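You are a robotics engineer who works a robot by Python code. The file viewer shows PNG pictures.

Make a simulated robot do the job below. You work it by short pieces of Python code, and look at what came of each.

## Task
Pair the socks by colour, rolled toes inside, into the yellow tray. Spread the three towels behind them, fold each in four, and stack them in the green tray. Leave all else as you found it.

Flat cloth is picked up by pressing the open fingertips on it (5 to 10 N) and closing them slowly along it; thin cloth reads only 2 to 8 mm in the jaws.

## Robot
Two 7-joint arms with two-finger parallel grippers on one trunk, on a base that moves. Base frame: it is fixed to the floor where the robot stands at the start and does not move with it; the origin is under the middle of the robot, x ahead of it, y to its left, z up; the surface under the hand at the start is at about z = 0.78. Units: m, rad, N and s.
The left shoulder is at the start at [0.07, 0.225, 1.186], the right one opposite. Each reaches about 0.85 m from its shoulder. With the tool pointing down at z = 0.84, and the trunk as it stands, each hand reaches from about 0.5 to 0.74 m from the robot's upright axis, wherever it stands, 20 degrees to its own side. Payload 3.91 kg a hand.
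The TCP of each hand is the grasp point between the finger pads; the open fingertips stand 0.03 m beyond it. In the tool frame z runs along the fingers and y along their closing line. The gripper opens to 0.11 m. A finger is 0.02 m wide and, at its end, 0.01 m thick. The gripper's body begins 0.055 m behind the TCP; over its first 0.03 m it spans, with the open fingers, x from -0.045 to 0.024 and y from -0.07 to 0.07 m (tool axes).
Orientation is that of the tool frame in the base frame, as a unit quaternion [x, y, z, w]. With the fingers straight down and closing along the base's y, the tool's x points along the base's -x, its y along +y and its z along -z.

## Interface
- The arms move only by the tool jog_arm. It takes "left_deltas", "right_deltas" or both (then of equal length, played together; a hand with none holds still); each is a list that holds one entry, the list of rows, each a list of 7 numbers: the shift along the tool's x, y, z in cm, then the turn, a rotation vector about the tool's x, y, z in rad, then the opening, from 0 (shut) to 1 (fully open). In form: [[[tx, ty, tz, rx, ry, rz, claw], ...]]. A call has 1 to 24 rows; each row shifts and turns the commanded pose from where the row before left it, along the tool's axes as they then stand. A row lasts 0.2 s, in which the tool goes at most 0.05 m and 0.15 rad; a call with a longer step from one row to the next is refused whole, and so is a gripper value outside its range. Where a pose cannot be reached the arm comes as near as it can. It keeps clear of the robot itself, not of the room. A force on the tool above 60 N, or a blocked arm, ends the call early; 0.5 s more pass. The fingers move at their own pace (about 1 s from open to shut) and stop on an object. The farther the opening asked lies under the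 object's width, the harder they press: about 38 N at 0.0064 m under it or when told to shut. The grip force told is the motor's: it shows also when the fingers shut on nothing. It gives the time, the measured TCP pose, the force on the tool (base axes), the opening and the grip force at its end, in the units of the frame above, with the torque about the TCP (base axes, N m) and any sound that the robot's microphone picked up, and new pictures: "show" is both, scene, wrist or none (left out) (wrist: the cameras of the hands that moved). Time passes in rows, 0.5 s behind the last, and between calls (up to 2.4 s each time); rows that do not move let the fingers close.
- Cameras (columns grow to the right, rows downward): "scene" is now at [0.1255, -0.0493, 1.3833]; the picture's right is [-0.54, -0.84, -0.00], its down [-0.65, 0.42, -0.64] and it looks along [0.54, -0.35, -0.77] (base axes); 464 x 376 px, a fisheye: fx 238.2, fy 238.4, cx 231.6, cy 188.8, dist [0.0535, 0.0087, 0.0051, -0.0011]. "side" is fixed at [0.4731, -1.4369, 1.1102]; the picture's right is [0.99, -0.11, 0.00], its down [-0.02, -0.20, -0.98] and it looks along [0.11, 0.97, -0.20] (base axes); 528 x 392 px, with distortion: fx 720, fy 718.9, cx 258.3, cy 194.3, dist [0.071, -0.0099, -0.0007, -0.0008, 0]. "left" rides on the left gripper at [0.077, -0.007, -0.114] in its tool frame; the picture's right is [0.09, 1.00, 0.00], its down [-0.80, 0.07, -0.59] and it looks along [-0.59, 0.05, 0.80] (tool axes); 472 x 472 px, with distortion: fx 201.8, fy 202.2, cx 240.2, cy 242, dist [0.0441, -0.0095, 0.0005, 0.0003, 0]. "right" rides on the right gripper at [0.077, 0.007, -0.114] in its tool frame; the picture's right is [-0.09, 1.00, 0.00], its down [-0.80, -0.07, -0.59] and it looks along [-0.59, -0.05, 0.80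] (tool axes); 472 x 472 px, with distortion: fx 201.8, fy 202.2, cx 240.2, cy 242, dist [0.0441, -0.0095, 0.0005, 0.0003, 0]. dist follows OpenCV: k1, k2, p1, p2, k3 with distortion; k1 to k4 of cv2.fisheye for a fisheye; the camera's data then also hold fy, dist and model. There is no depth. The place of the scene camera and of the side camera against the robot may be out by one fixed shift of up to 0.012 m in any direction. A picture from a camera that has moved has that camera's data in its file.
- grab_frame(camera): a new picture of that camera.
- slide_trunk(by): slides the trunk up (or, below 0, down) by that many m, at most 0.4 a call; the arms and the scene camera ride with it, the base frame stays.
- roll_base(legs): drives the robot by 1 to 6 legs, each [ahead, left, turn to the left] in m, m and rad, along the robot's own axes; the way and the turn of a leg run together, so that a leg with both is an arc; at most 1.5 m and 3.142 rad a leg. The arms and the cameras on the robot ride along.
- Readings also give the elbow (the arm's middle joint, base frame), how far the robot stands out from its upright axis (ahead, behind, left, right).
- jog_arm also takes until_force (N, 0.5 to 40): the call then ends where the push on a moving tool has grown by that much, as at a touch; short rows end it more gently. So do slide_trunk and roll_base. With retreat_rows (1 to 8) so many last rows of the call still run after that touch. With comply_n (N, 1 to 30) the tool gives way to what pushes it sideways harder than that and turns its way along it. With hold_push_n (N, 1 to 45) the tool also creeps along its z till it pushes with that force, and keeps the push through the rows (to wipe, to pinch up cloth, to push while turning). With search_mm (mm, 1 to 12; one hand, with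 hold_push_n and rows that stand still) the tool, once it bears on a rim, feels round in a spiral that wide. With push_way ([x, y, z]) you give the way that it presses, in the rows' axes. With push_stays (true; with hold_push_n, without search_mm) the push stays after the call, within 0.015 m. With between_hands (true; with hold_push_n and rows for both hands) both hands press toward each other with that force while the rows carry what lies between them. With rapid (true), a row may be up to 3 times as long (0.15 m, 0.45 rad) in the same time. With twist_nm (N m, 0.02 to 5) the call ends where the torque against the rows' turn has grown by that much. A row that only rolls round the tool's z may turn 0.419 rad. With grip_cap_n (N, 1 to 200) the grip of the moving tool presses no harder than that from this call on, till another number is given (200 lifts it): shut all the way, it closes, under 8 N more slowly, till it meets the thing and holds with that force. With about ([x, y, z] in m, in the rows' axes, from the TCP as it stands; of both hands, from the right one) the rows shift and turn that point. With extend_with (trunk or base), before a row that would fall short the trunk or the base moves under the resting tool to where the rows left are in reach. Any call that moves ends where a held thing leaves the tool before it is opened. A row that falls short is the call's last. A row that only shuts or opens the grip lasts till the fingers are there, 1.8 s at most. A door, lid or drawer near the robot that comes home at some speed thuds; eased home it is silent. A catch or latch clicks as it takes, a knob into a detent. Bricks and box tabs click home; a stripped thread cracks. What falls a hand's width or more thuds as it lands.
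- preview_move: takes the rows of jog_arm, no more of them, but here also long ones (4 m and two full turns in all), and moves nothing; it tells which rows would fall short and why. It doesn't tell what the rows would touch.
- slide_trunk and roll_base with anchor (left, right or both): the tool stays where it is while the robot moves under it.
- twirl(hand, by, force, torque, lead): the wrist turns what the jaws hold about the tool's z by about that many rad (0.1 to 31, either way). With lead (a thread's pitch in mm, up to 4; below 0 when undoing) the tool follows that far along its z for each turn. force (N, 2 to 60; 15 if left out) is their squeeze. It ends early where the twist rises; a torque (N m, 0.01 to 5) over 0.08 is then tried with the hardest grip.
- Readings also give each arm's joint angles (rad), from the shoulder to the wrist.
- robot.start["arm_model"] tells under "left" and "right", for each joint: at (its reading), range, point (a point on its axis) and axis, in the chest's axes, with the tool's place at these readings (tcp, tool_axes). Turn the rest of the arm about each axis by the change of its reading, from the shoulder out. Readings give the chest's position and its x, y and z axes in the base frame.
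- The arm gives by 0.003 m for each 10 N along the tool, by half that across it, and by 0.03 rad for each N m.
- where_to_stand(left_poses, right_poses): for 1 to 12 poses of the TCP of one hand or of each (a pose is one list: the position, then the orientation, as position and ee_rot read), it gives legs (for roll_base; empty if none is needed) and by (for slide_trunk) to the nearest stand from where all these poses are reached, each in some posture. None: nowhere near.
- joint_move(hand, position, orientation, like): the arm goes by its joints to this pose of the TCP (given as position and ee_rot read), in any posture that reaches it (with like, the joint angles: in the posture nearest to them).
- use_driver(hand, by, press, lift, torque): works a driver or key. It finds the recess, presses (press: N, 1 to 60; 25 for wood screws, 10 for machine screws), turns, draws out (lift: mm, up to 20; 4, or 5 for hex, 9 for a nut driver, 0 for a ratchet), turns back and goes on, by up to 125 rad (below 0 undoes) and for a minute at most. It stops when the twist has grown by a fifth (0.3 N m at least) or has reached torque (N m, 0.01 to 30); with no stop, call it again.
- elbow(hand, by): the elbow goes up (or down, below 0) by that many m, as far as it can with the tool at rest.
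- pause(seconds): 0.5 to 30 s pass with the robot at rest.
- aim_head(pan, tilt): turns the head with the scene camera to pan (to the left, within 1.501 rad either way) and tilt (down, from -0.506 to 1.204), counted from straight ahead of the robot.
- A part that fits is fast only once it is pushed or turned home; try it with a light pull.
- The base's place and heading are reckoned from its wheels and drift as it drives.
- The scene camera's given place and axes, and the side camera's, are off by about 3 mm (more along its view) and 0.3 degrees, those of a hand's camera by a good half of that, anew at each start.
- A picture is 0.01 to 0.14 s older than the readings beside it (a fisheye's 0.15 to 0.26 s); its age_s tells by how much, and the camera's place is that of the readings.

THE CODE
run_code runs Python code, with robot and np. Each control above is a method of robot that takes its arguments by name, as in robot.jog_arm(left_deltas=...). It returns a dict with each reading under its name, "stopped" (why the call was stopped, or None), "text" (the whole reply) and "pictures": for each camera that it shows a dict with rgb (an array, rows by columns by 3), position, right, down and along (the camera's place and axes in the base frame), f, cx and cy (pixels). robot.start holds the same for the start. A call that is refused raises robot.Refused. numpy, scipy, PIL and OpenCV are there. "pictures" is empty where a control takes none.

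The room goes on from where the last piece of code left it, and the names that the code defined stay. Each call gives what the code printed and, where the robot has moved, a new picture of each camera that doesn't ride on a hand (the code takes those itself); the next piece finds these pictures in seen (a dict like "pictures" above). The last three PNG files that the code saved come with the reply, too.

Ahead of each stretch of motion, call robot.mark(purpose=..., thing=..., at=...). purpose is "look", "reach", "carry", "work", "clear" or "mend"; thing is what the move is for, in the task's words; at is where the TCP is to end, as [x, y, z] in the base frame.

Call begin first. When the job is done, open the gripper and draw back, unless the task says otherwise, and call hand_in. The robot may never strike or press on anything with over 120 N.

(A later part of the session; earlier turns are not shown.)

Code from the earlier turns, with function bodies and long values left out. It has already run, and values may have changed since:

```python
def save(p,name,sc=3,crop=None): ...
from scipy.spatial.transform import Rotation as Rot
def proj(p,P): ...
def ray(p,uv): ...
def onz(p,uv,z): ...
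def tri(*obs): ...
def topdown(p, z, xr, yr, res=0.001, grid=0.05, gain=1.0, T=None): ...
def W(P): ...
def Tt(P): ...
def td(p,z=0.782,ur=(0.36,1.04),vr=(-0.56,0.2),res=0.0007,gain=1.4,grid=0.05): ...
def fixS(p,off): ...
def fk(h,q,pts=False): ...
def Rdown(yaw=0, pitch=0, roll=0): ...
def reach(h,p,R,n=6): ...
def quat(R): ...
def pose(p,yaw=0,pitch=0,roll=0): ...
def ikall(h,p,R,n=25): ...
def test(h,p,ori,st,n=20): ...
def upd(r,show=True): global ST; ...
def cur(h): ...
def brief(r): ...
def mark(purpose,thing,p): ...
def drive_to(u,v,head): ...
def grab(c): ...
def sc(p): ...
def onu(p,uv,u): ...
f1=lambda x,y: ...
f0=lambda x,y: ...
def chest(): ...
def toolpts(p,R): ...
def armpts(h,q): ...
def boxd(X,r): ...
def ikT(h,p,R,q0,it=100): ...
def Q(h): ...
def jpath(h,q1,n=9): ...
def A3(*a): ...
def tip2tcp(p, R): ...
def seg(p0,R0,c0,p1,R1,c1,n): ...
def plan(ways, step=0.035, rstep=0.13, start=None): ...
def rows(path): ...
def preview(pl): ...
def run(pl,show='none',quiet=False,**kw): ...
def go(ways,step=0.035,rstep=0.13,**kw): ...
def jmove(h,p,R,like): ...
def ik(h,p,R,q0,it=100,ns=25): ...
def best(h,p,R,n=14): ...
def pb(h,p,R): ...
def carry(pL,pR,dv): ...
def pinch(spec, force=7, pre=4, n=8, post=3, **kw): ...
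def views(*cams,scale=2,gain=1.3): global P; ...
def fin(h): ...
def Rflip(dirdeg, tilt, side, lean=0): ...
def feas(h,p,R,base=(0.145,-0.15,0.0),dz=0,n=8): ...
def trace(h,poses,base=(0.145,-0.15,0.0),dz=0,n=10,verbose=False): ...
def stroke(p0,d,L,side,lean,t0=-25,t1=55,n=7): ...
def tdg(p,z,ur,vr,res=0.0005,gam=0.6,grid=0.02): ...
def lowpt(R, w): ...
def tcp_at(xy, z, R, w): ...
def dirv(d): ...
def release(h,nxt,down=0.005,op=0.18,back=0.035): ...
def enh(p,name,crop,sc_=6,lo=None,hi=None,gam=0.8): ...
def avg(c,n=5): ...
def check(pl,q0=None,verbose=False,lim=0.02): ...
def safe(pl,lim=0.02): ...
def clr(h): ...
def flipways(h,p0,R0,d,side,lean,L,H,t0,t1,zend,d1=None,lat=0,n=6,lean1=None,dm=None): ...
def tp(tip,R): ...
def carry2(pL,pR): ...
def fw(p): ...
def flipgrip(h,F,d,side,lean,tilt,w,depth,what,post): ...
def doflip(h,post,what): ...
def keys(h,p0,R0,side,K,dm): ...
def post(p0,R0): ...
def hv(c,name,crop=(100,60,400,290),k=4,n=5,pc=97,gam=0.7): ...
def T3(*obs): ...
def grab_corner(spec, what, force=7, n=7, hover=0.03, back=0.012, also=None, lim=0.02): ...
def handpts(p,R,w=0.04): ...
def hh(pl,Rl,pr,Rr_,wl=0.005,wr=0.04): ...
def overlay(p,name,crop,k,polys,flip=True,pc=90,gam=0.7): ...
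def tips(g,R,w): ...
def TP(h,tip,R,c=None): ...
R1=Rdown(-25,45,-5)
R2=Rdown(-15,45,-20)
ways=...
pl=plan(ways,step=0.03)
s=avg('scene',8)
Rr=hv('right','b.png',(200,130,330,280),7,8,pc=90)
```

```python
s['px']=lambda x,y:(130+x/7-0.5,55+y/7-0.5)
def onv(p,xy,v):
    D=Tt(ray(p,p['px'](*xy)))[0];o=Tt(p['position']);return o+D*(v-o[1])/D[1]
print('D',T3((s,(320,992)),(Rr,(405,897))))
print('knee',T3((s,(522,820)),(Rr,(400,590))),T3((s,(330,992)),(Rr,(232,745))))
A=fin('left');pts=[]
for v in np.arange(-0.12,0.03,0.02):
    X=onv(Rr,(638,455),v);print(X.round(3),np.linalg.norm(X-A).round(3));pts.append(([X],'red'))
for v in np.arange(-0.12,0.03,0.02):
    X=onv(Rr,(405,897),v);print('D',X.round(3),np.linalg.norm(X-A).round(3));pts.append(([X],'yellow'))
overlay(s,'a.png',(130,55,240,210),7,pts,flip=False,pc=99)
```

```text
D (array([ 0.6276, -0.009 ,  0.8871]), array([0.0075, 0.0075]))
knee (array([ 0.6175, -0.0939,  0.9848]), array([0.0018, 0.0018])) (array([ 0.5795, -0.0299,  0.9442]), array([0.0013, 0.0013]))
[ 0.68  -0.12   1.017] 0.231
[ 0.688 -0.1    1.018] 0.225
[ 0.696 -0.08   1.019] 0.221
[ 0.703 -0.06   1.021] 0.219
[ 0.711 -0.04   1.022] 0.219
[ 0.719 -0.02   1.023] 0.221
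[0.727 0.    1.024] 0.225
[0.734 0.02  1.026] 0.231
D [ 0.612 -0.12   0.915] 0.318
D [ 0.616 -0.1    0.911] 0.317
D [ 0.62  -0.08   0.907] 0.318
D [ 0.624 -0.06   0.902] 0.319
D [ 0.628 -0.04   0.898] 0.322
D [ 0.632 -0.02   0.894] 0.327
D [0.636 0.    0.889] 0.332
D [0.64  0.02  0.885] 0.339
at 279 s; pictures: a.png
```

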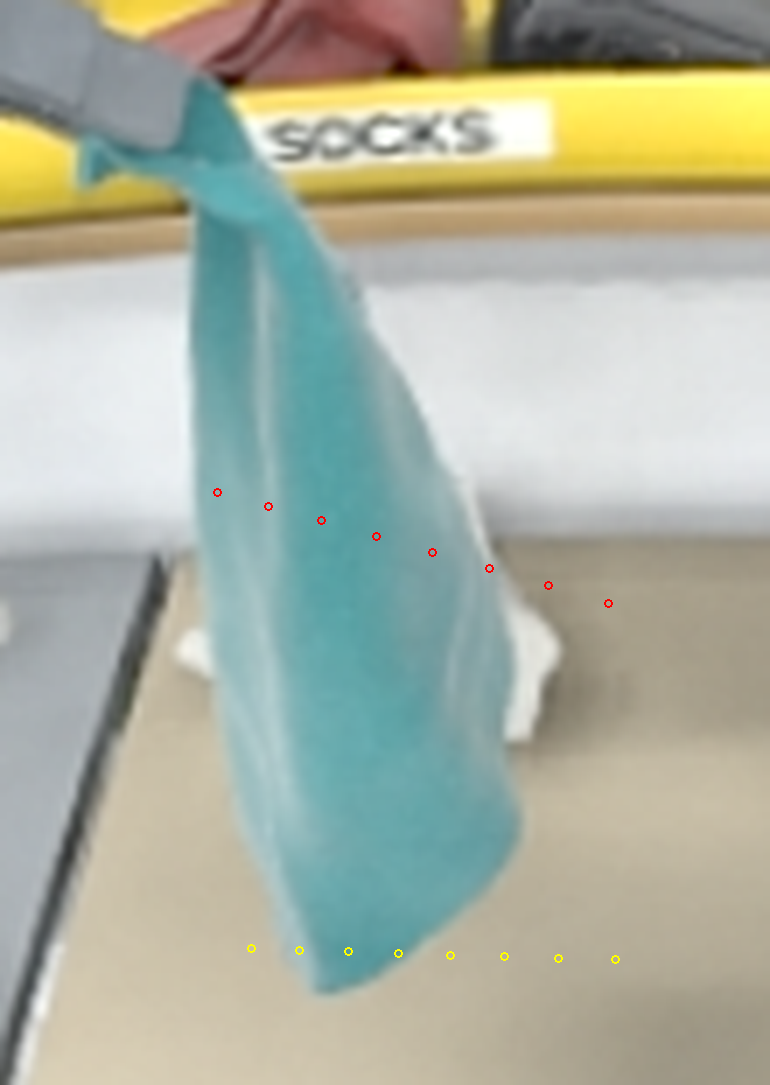

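```python
RLh=Rot.from_euler('z',-25,degrees=True).as_matrix()@Rdown(-60,45,-8)
print(RLh[:,2].round(2),RLh[:,1].round(2))
RR=Rdown(85,62)
ways=[{**TP('left',(0.61,-0.035,1.17),RLh),**TP('right',(0.595,-0.235,0.975),RR,0.45),'n':12}]
pl=plan(ways,step=0.03)
mark('reach','teal towel, second corner',ways[-1]['right'][0])
if safe(pl): run(pl)
s=avg('scene',8);enh(s,'a.png',(130,70,310,230),6,gam=0.7);s['px']=lambda x,y:(130+x/6-0.5,70+y/6-0.5)
Rr=hv('right','b.png',(160,110,330,280),6,8,pc=90)
views_l=hv('left','c.png',(60,0,420,290),3,3)
```

```text
[-0.08 -0.71 -0.7 ] [ 1.   -0.01 -0.1 ]
left 12 rows ikerr 0.0 margin (0.36, 5) qend [ 2.27  0.96 -1.86  1.74 -1.05  1.    1.24] {}
right 12 rows ikerr 0.0 margin (0.42, 4) qend [ 1.05  1.25 -1.17  2.01 -0.7   0.54  0.99] {}
preview: every row is in reach
t 283.0 stopped None
  left [ 0.6122 -0.0132  1.1914] z [-0.08 -0.71 -0.7 ] y [ 0.99 -0.01 -0.1 ] F [ 0.9  2.4 -0.4] w 0.0037 g 37.6 q [2.354, 0.976, -1.95, 1.768, -0.983, 1.028, 1.278] el [0.35 0.32 1.31]
  right [ 0.5922 -0.2619  0.9891] z [ 0.08  0.88 -0.46] y [-1.    0.09  0.  ] F [-0.3  2.   1. ] w 0.0502 g 0.0 q [1.859, 1.251, -2.117, 2.054, -0.347, 0.588, 1.143] el [ 0.32 -0.65  1.2 ]
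   ["left joints allow a turn about the tool's z of: [4.538, -1.92]", "right joints allow a turn about the tool's z of: [1.92, -4.189]"]
at 285 s; pictures: scene, side, a.png, b.png, c.png
```

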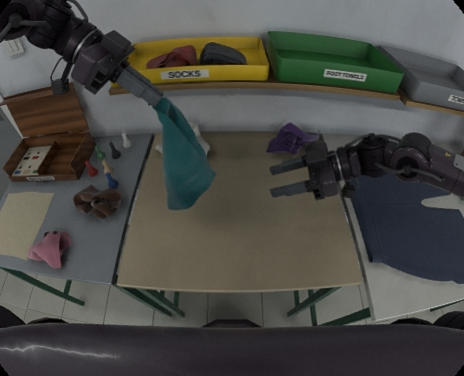

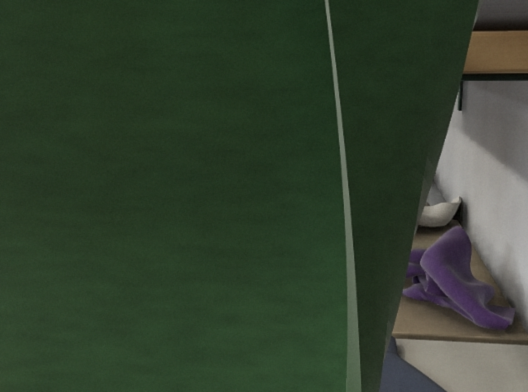

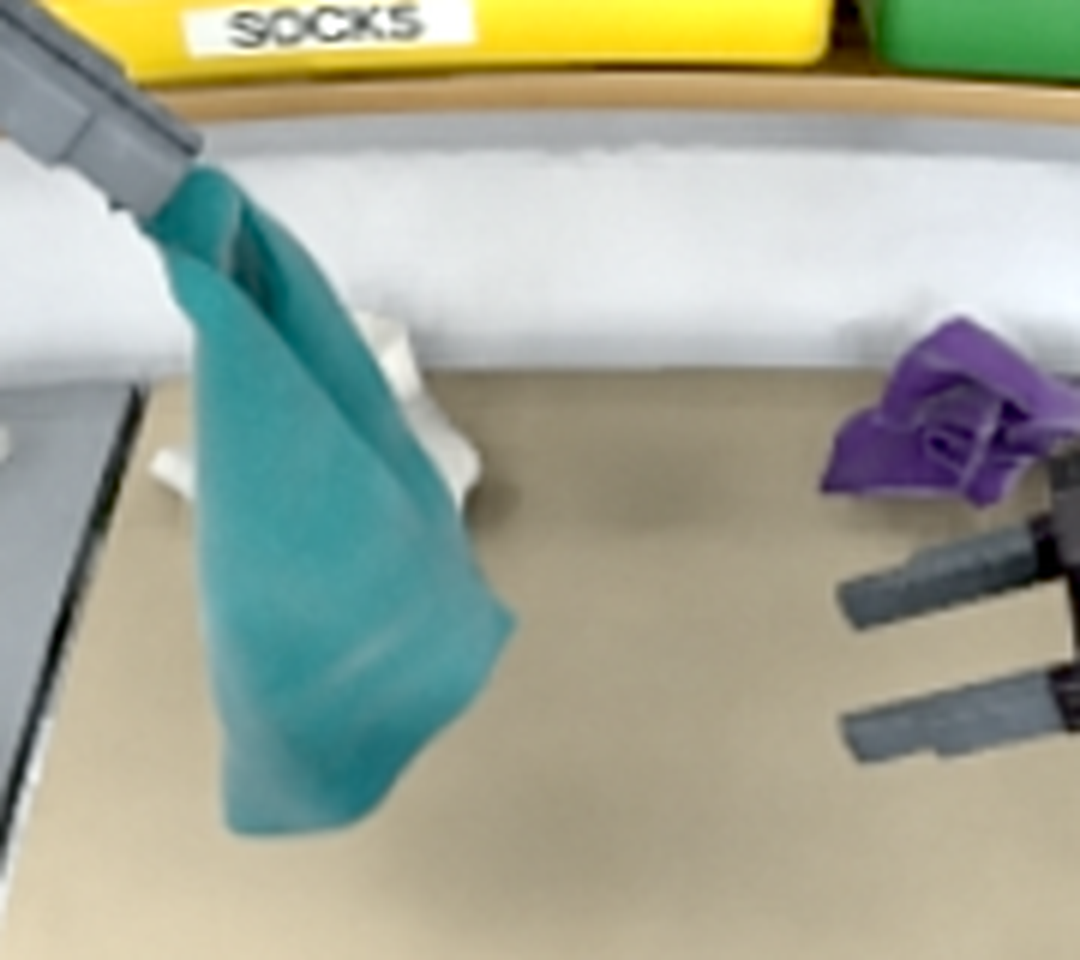

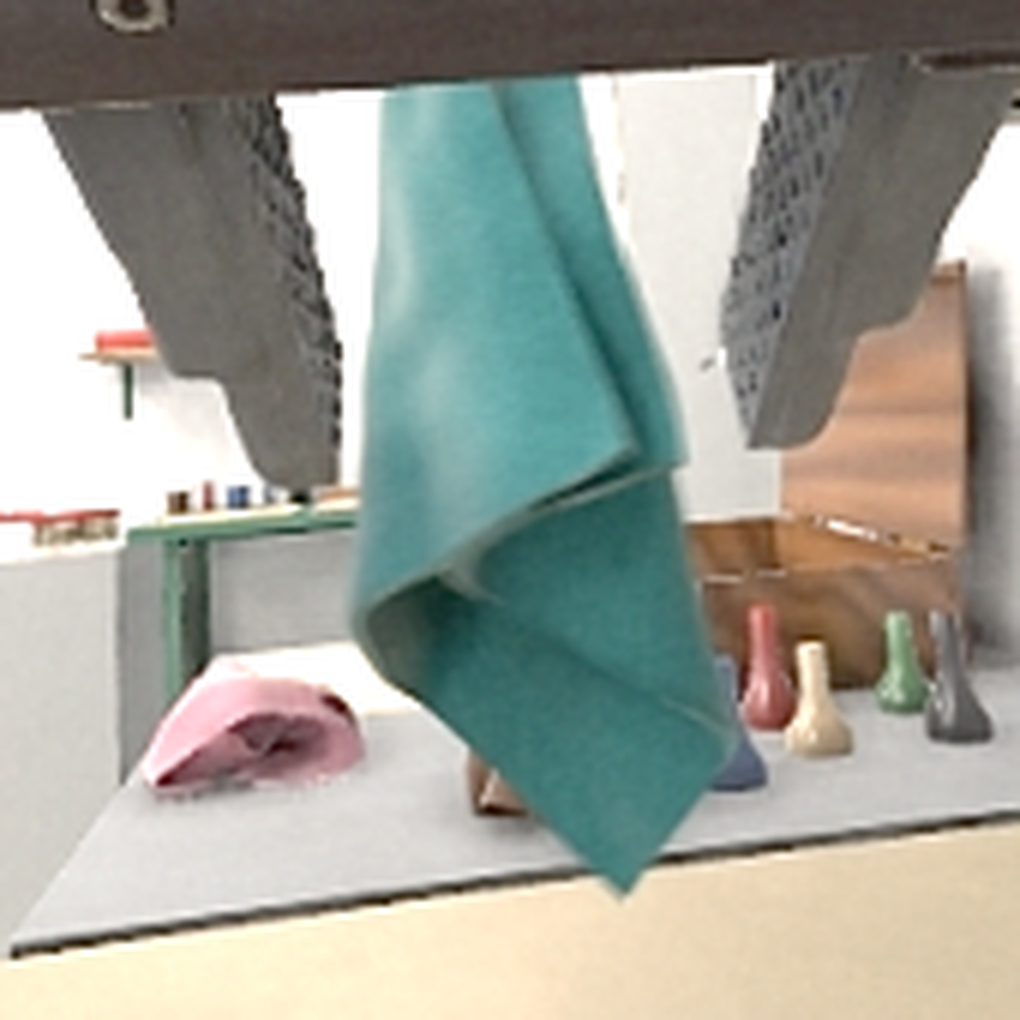

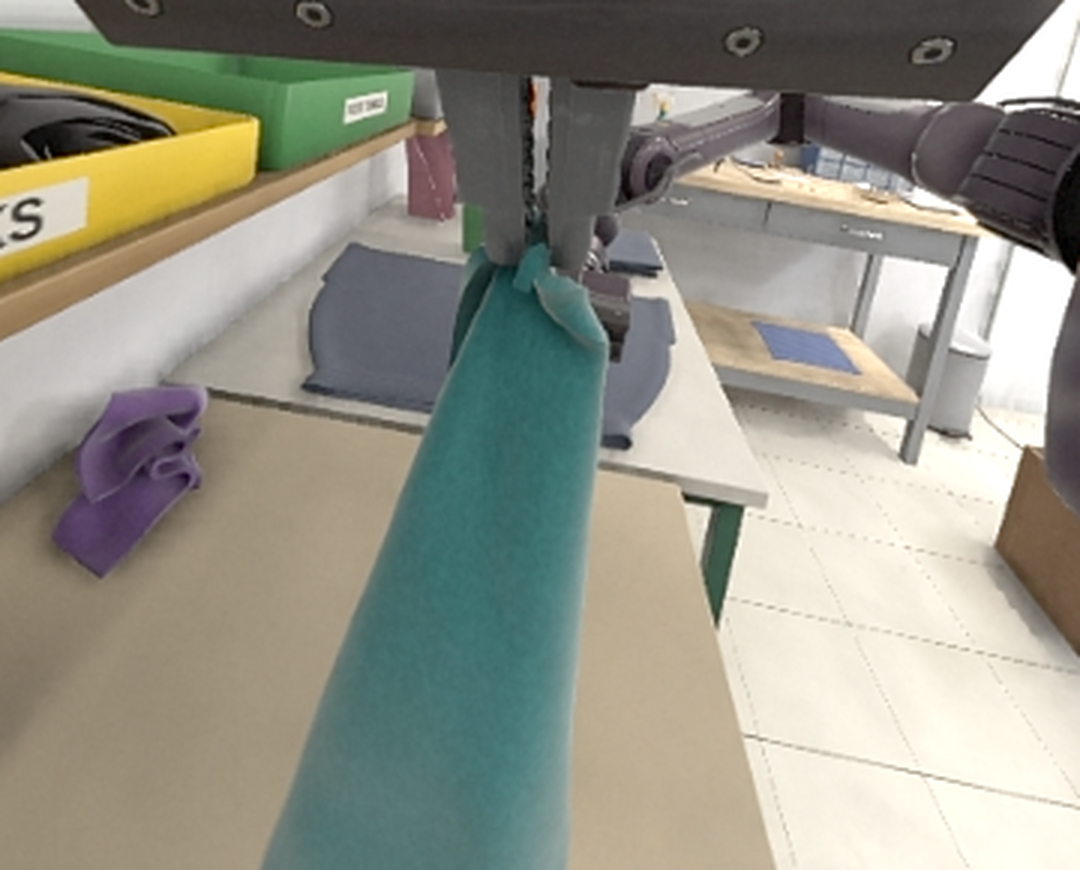

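```python
print('C?',T3((s,(517,622)),(Rr,(637,452))));print('B?',T3((s,(517,622)),(Rr,(686,463))))
A=fin('left');pts=[]
for xy,col in (((637,452),'red'),((686,463),'yellow'),((520,520),'blue'),((440,570),'white')):
  for v in np.arange(-0.12,-0.02,0.02):
    X=onv(Rr,xy,v);print(col,X.round(3),np.linalg.norm(X-A).round(3));pts.append(([X],col))
s2=avg('scene',16)
overlay(s2,'a.png',(160,120,240,215),12,pts,flip=False,pc=99)
R2=hv('right','b.png',(205,160,275,240),14,16,pc=70,gam=1)
```

```text
C? (array([ 0.6317, -0.1177,  0.9628]), array([0.0018, 0.0018]))
B? (array([ 0.6405, -0.1176,  0.9573]), array([0.005, 0.005]))
red [ 0.633 -0.12   0.964] 0.225
red [ 0.637 -0.1    0.963] 0.219
red [ 0.641 -0.08   0.962] 0.215
red [ 0.645 -0.06   0.962] 0.213
red [ 0.65  -0.04   0.961] 0.213
yellow [ 0.644 -0.12   0.961] 0.229
yellow [ 0.649 -0.1    0.96 ] 0.224
yellow [ 0.654 -0.08   0.959] 0.221
yellow [ 0.659 -0.06   0.958] 0.22
yellow [ 0.664 -0.04   0.957] 0.221
blue [ 0.604 -0.12   0.951] 0.235
blue [ 0.607 -0.1    0.95 ] 0.23
blue [ 0.609 -0.08   0.948] 0.227
blue [ 0.611 -0.06   0.946] 0.226
blue [ 0.613 -0.04   0.944] 0.226
white [ 0.586 -0.12   0.942] 0.245
white [ 0.587 -0.1    0.94 ] 0.241
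white [ 0.587 -0.08   0.937] 0.238
white [ 0.588 -0.06   0.935] 0.238
white [ 0.589 -0.04   0.933] 0.239
at 286 s; pictures: a.png, b.png
```

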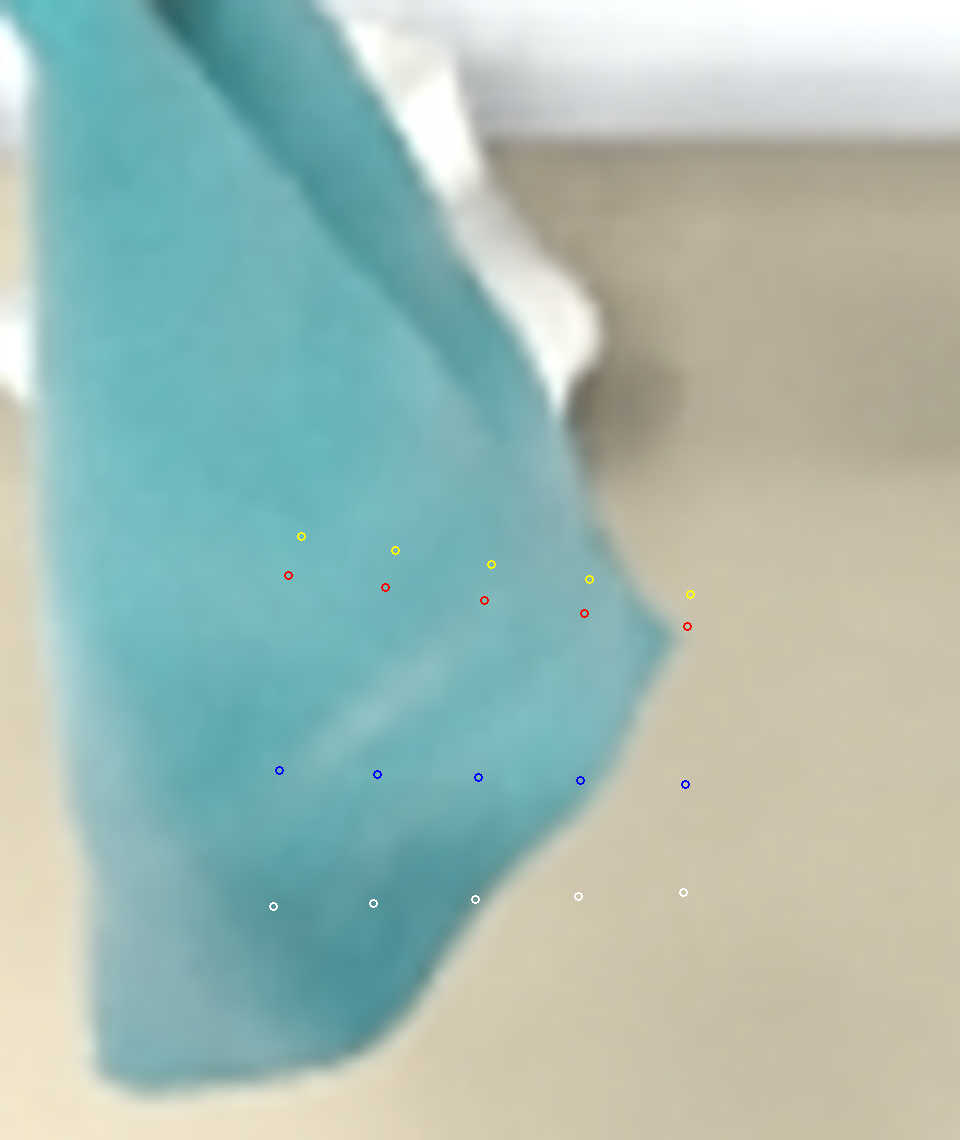

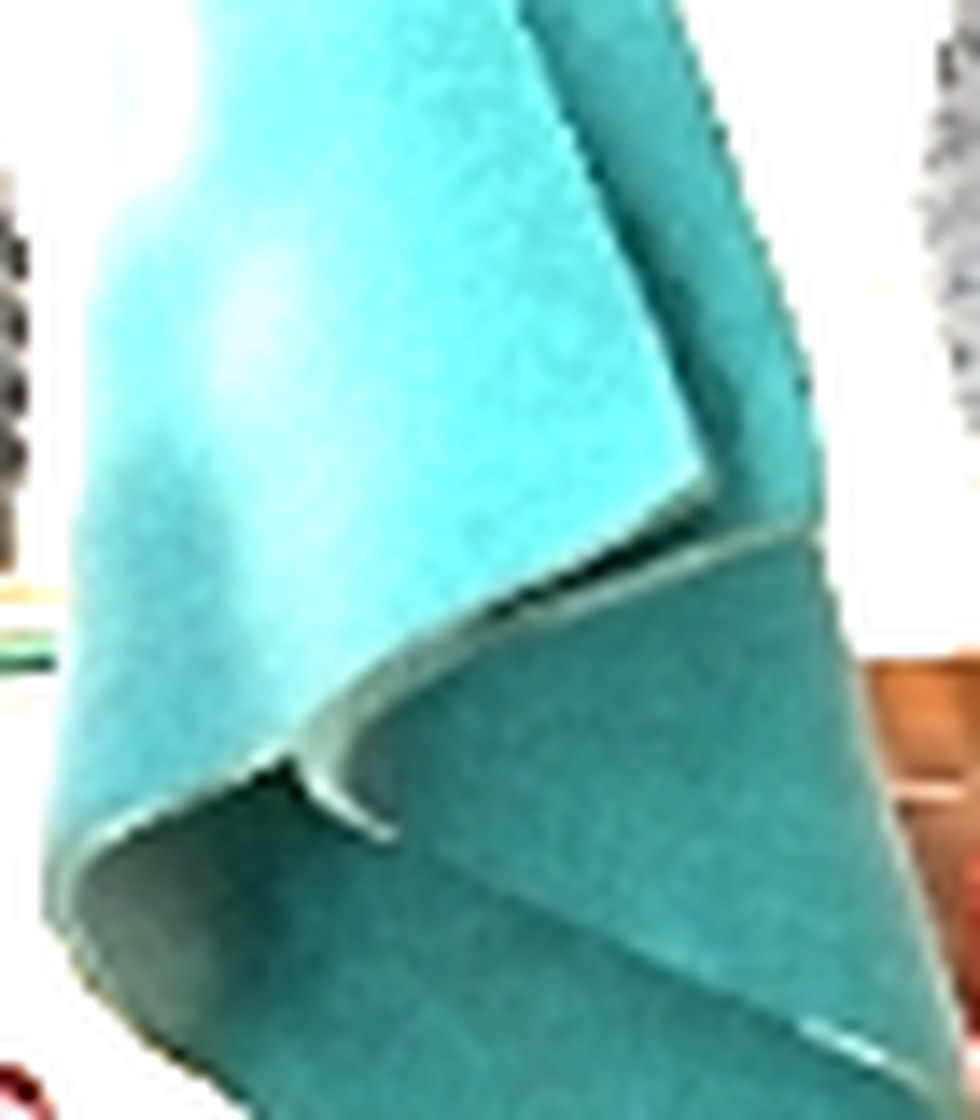

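```python
RLh2=Rot.from_euler('z',-30,degrees=True).as_matrix()@RLh
RR=Rdown(110,80)
ways=[{**TP('left',(0.56,-0.035,1.15),RLh2),**TP('right',(0.556,-0.168,0.955),RR,0.03/0.11),'n':7}]
pl=plan(ways,step=0.03)
mark('reach','teal towel, second corner',ways[-1]['right'][0])
if safe(pl): run(pl)
def sv(name,crop=(130,70,310,230),k=6,n=8):
    s=avg('scene',n);enh(s,name,crop,k,gam=0.7);s['px']=lambda x,y:(crop[0]+x/k-0.5,crop[1]+y/k-0.5);return s
s=sv('a.png',(140,90,290,240),7)
Rr=hv('right','b.png',(160,110,330,280),6,8,pc=90)
```

```text
left 7 rows ikerr 0.0 margin (0.36, 3) qend [ 2.44  0.71 -2.2   1.66 -1.06  1.39  0.69] {}
right 7 rows ikerr 0.0001 margin (0.51, 4) qend [ 1.19  0.95 -1.53  1.73 -0.57  0.99  0.75] {}
preview: every row is in reach
t 288.5 stopped None
  left [ 0.5734 -0.0187  1.1702] z [-0.42 -0.57 -0.7 ] y [ 0.86 -0.5  -0.1 ] F [-0.9  2.5 -1.8] w 0.0037 g 38.3 q [2.452, 0.73, -2.204, 1.681, -1.059, 1.381, 0.7] el [0.37 0.27 1.36]
  right [ 0.5658 -0.1959  0.9603] z [-0.35  0.92 -0.18] y [-0.94 -0.35 -0.  ] F [-0.5  1.   2.5] w 0.0304 g 0.0 q [1.553, 0.922, -2.054, 1.766, -0.059, 1.03, 1.037] el [ 0.41 -0.6   1.17]
   ["left joints allow a turn about the tool's z of: [4.189, -2.443]", "right joints allow a turn about the tool's z of: [2.618, -4.363]"]
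at 290 s; pictures: scene, side, a.png, b.png
```

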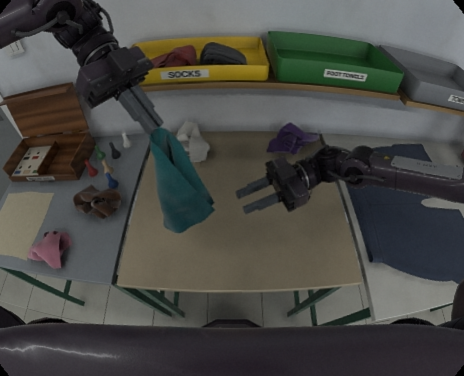

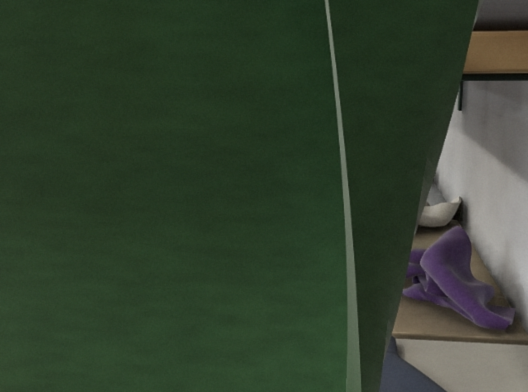

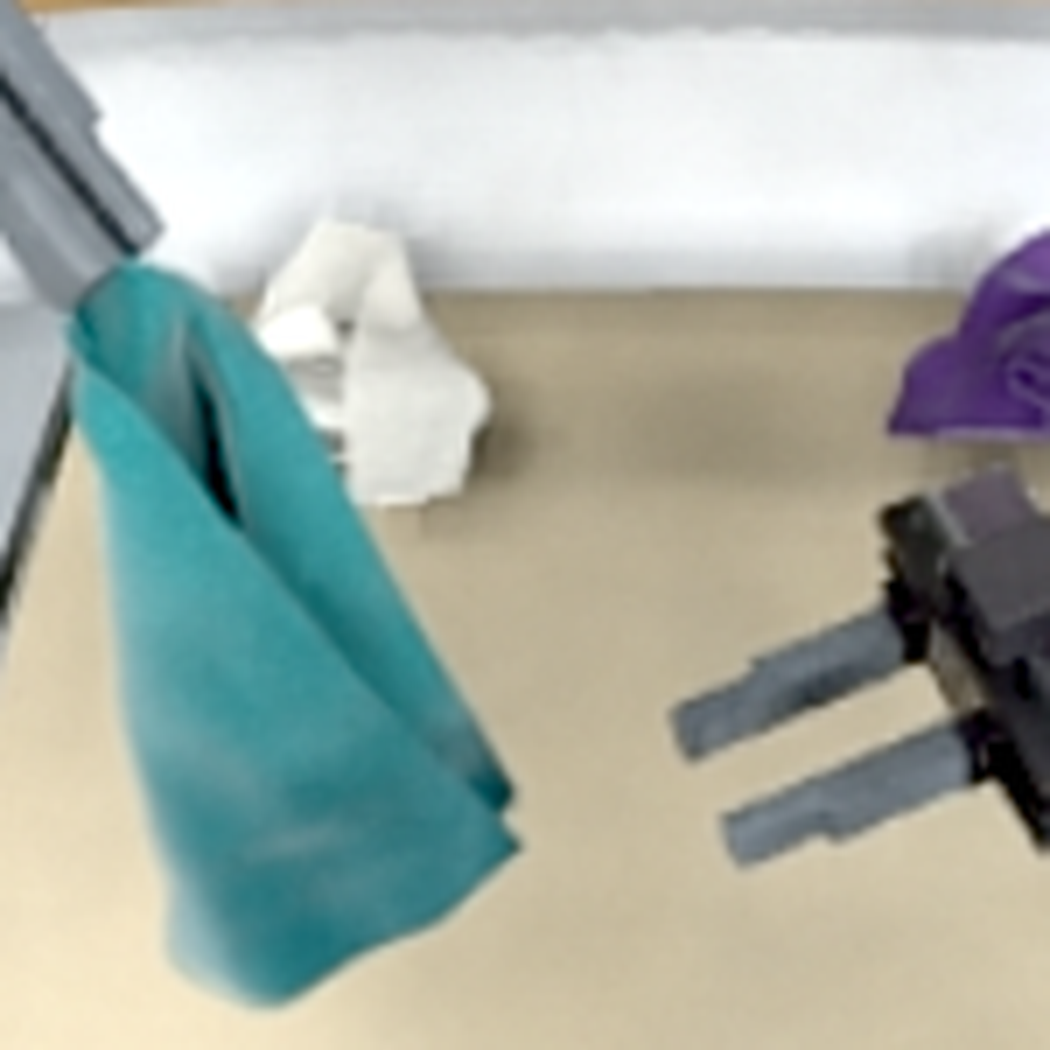

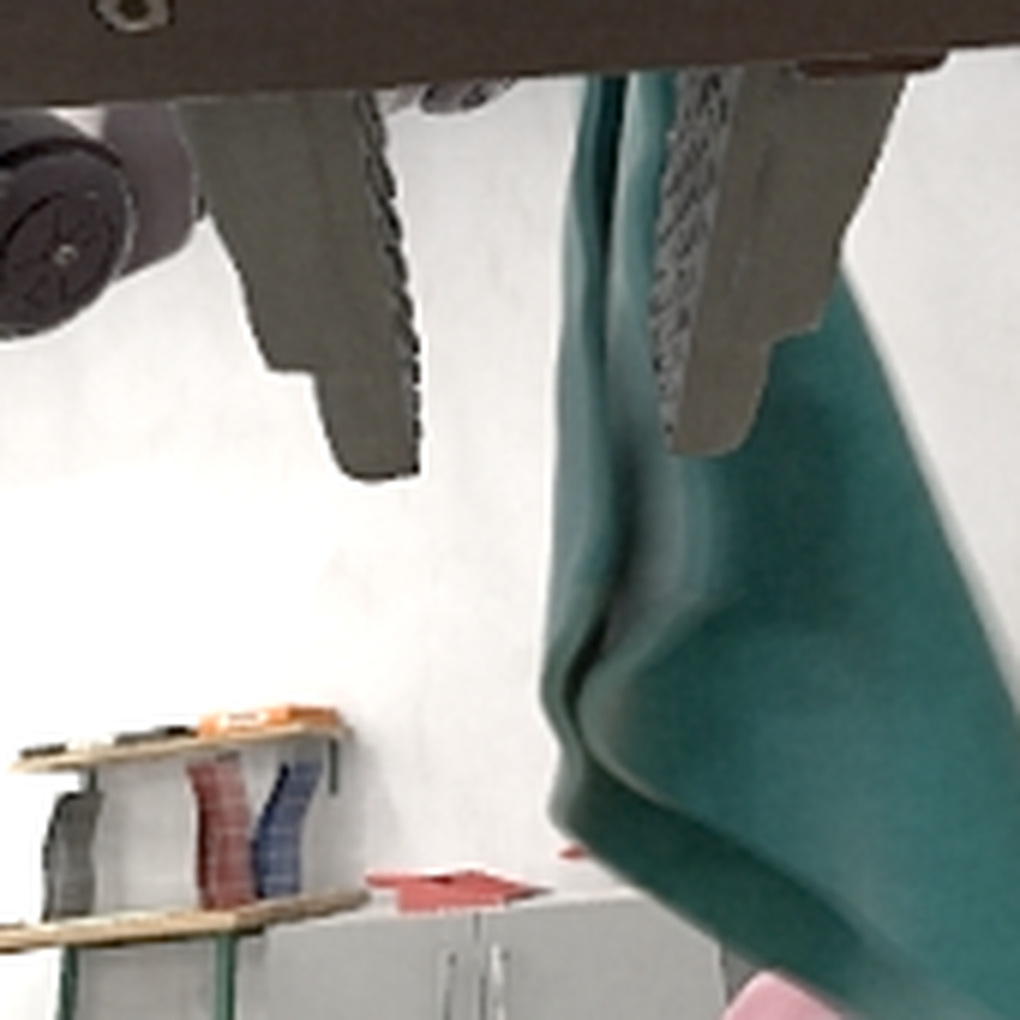

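```python
R2=hv('right','b.png',(195,140,265,230),12,16,pc=55,gam=1)
C=T3((s,(521,848)),(Rr,(620,575)));B=T3((s,(514,798)),(Rr,(715,590)));print(C,B)
p,R=cur('right');print('C',(R.T@(C[0]-p)).round(4),'B',(R.T@(B[0]-p)).round(4))
overlay(R2,'a.png',(195,140,265,230),12,[([C[0]],'red'),([B[0]],'yellow')],pc=45,gam=1)
```

```text
(array([ 0.5467, -0.1152,  0.9403]), array([0.0032, 0.0032])) (array([ 0.5641, -0.1125,  0.9374]), array([0.0007, 0.0007]))
C [ 0.0052 -0.0105  0.0845] B [ 0.0087 -0.0277  0.0815]
at 292 s; pictures: b.png, a.png
```

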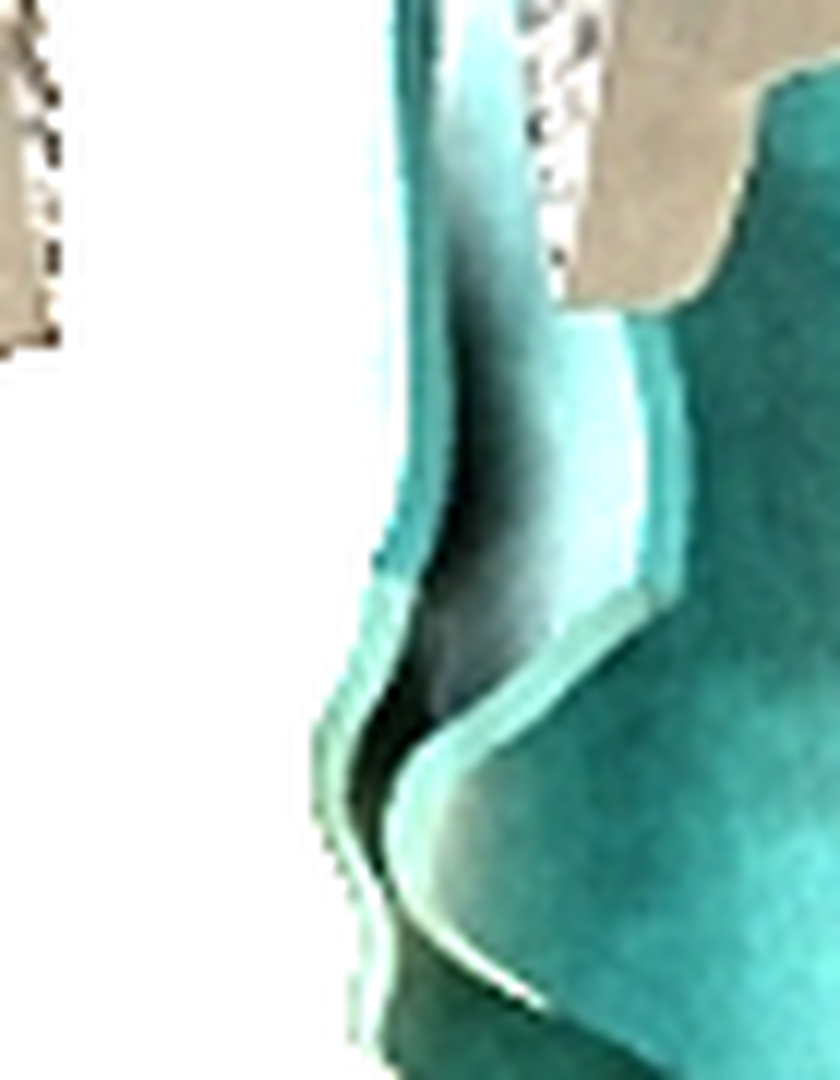

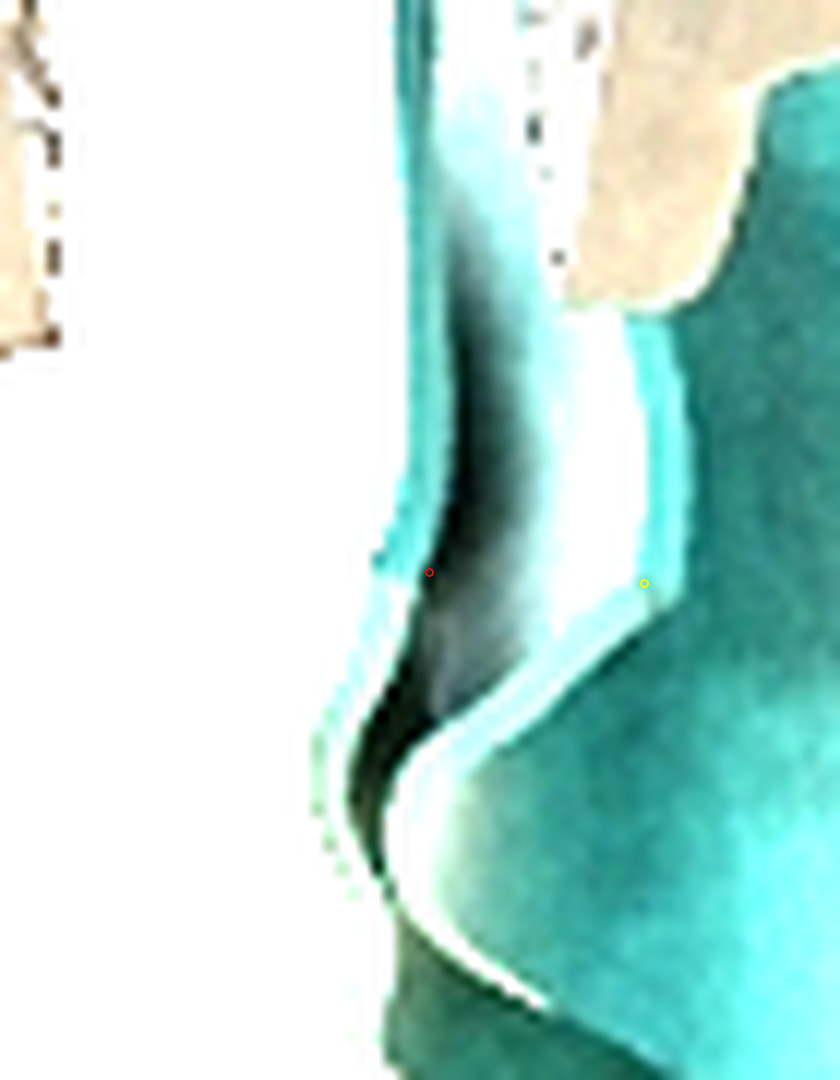

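```python
p,R=cur('right')
g1=p+R@A3(-0.004,-0.0015,0.042);g=p+R@A3(-0.004,0.0005,0.077)
ways=[{'right':(g1,R,0.024/0.11),'n':3},{'right':(g,R,None),'n':4},{'right':(None,None,None),'n':1}]
mark('reach','teal towel, second corner',g);go(ways,quiet=True)
Rr=hv('right','a.png',(160,110,330,280),6,3,pc=80)
s=sv('b.png',(140,90,290,240),7,4)
```

```text
at 295 s; pictures: scene, side, a.png, b.png
```

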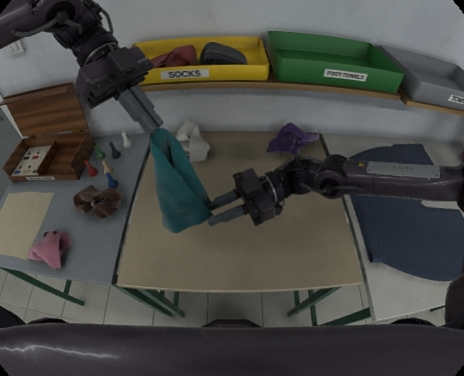

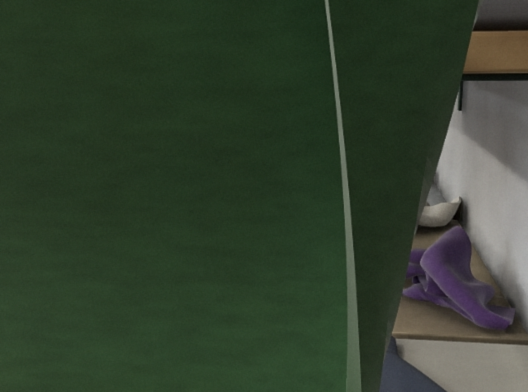

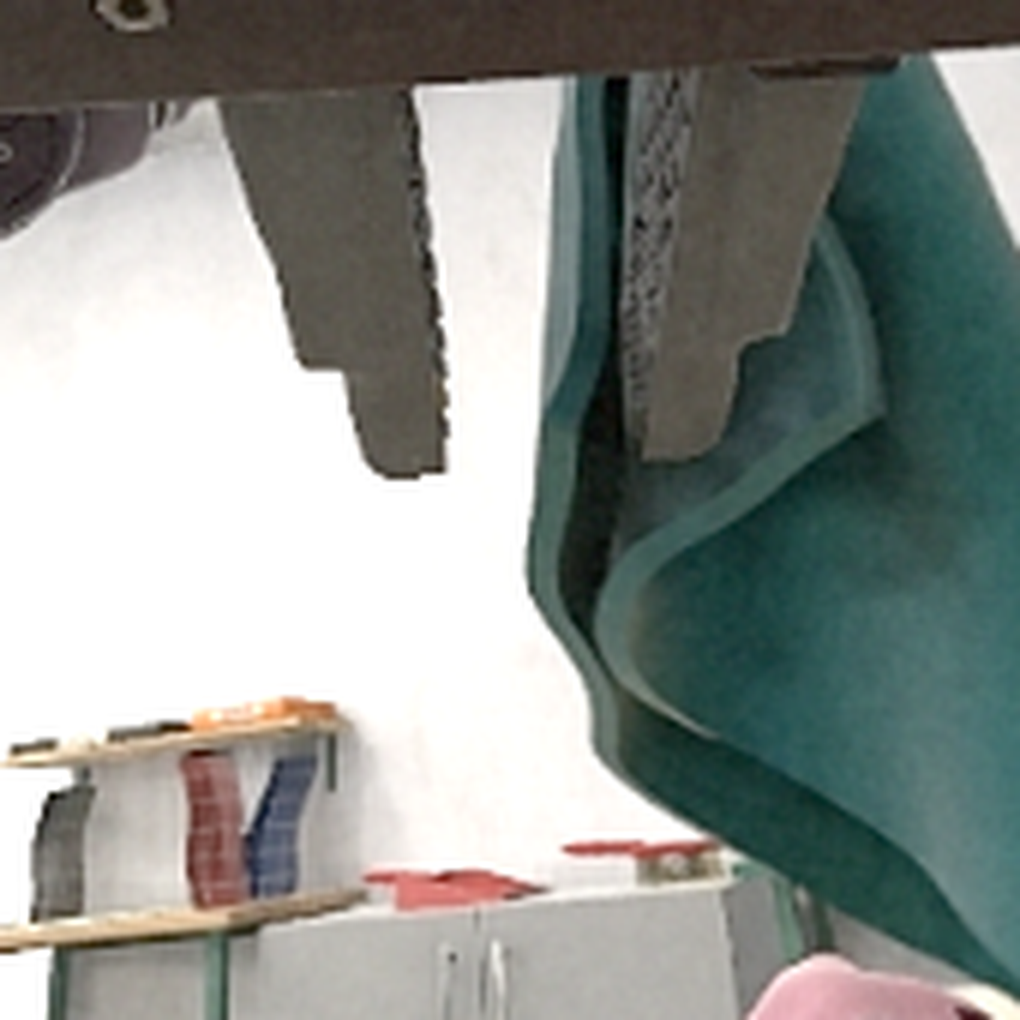

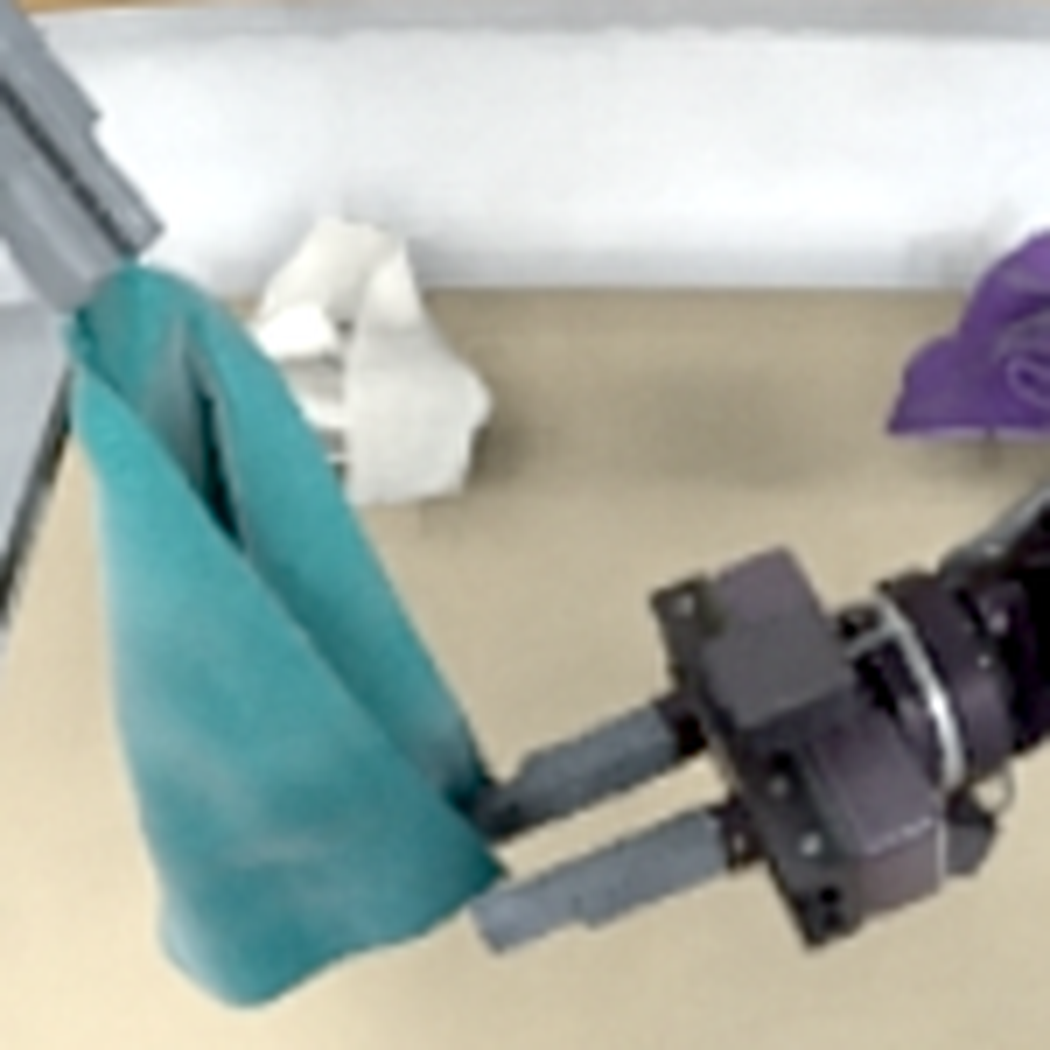

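```python
p,R=cur('right');g=p+R@A3(0.001,-0.001,0.013)
mark('work','teal towel, second corner',g)
go([{'right':(g,R,None),'n':2},{'right':(None,None,0),'n':3},{'right':(None,None,0),'n':2}])
Rr=hv('right','a.png',(160,110,330,280),6,3,pc=80)
s=sv('b.png',(140,90,290,240),7,4)
```

```text
t 300.4 stopped None
  left [ 0.573  -0.018   1.1696] z [-0.42 -0.57 -0.7 ] y [ 0.86 -0.5  -0.1 ] F [ 0.1  1.9 -2.2] w 0.0037 g 38.3 q [2.452, 0.731, -2.204, 1.682, -1.061, 1.381, 0.7] el [0.37 0.27 1.36]
  right [ 0.5356 -0.1125  0.9472] z [-0.34  0.92 -0.18] y [-0.94 -0.35  0.  ] F [-0.6  1.5  1.7] w 0.0028 g 31.5 q [1.471, 0.766, -2.014, 1.826, -0.002, 0.805, 1.08] el [ 0.44 -0.57  1.15]
   ["right joints allow a turn about the tool's z of: [2.443, -4.363]"]
at 301 s; pictures: scene, side, a.png, b.png
```

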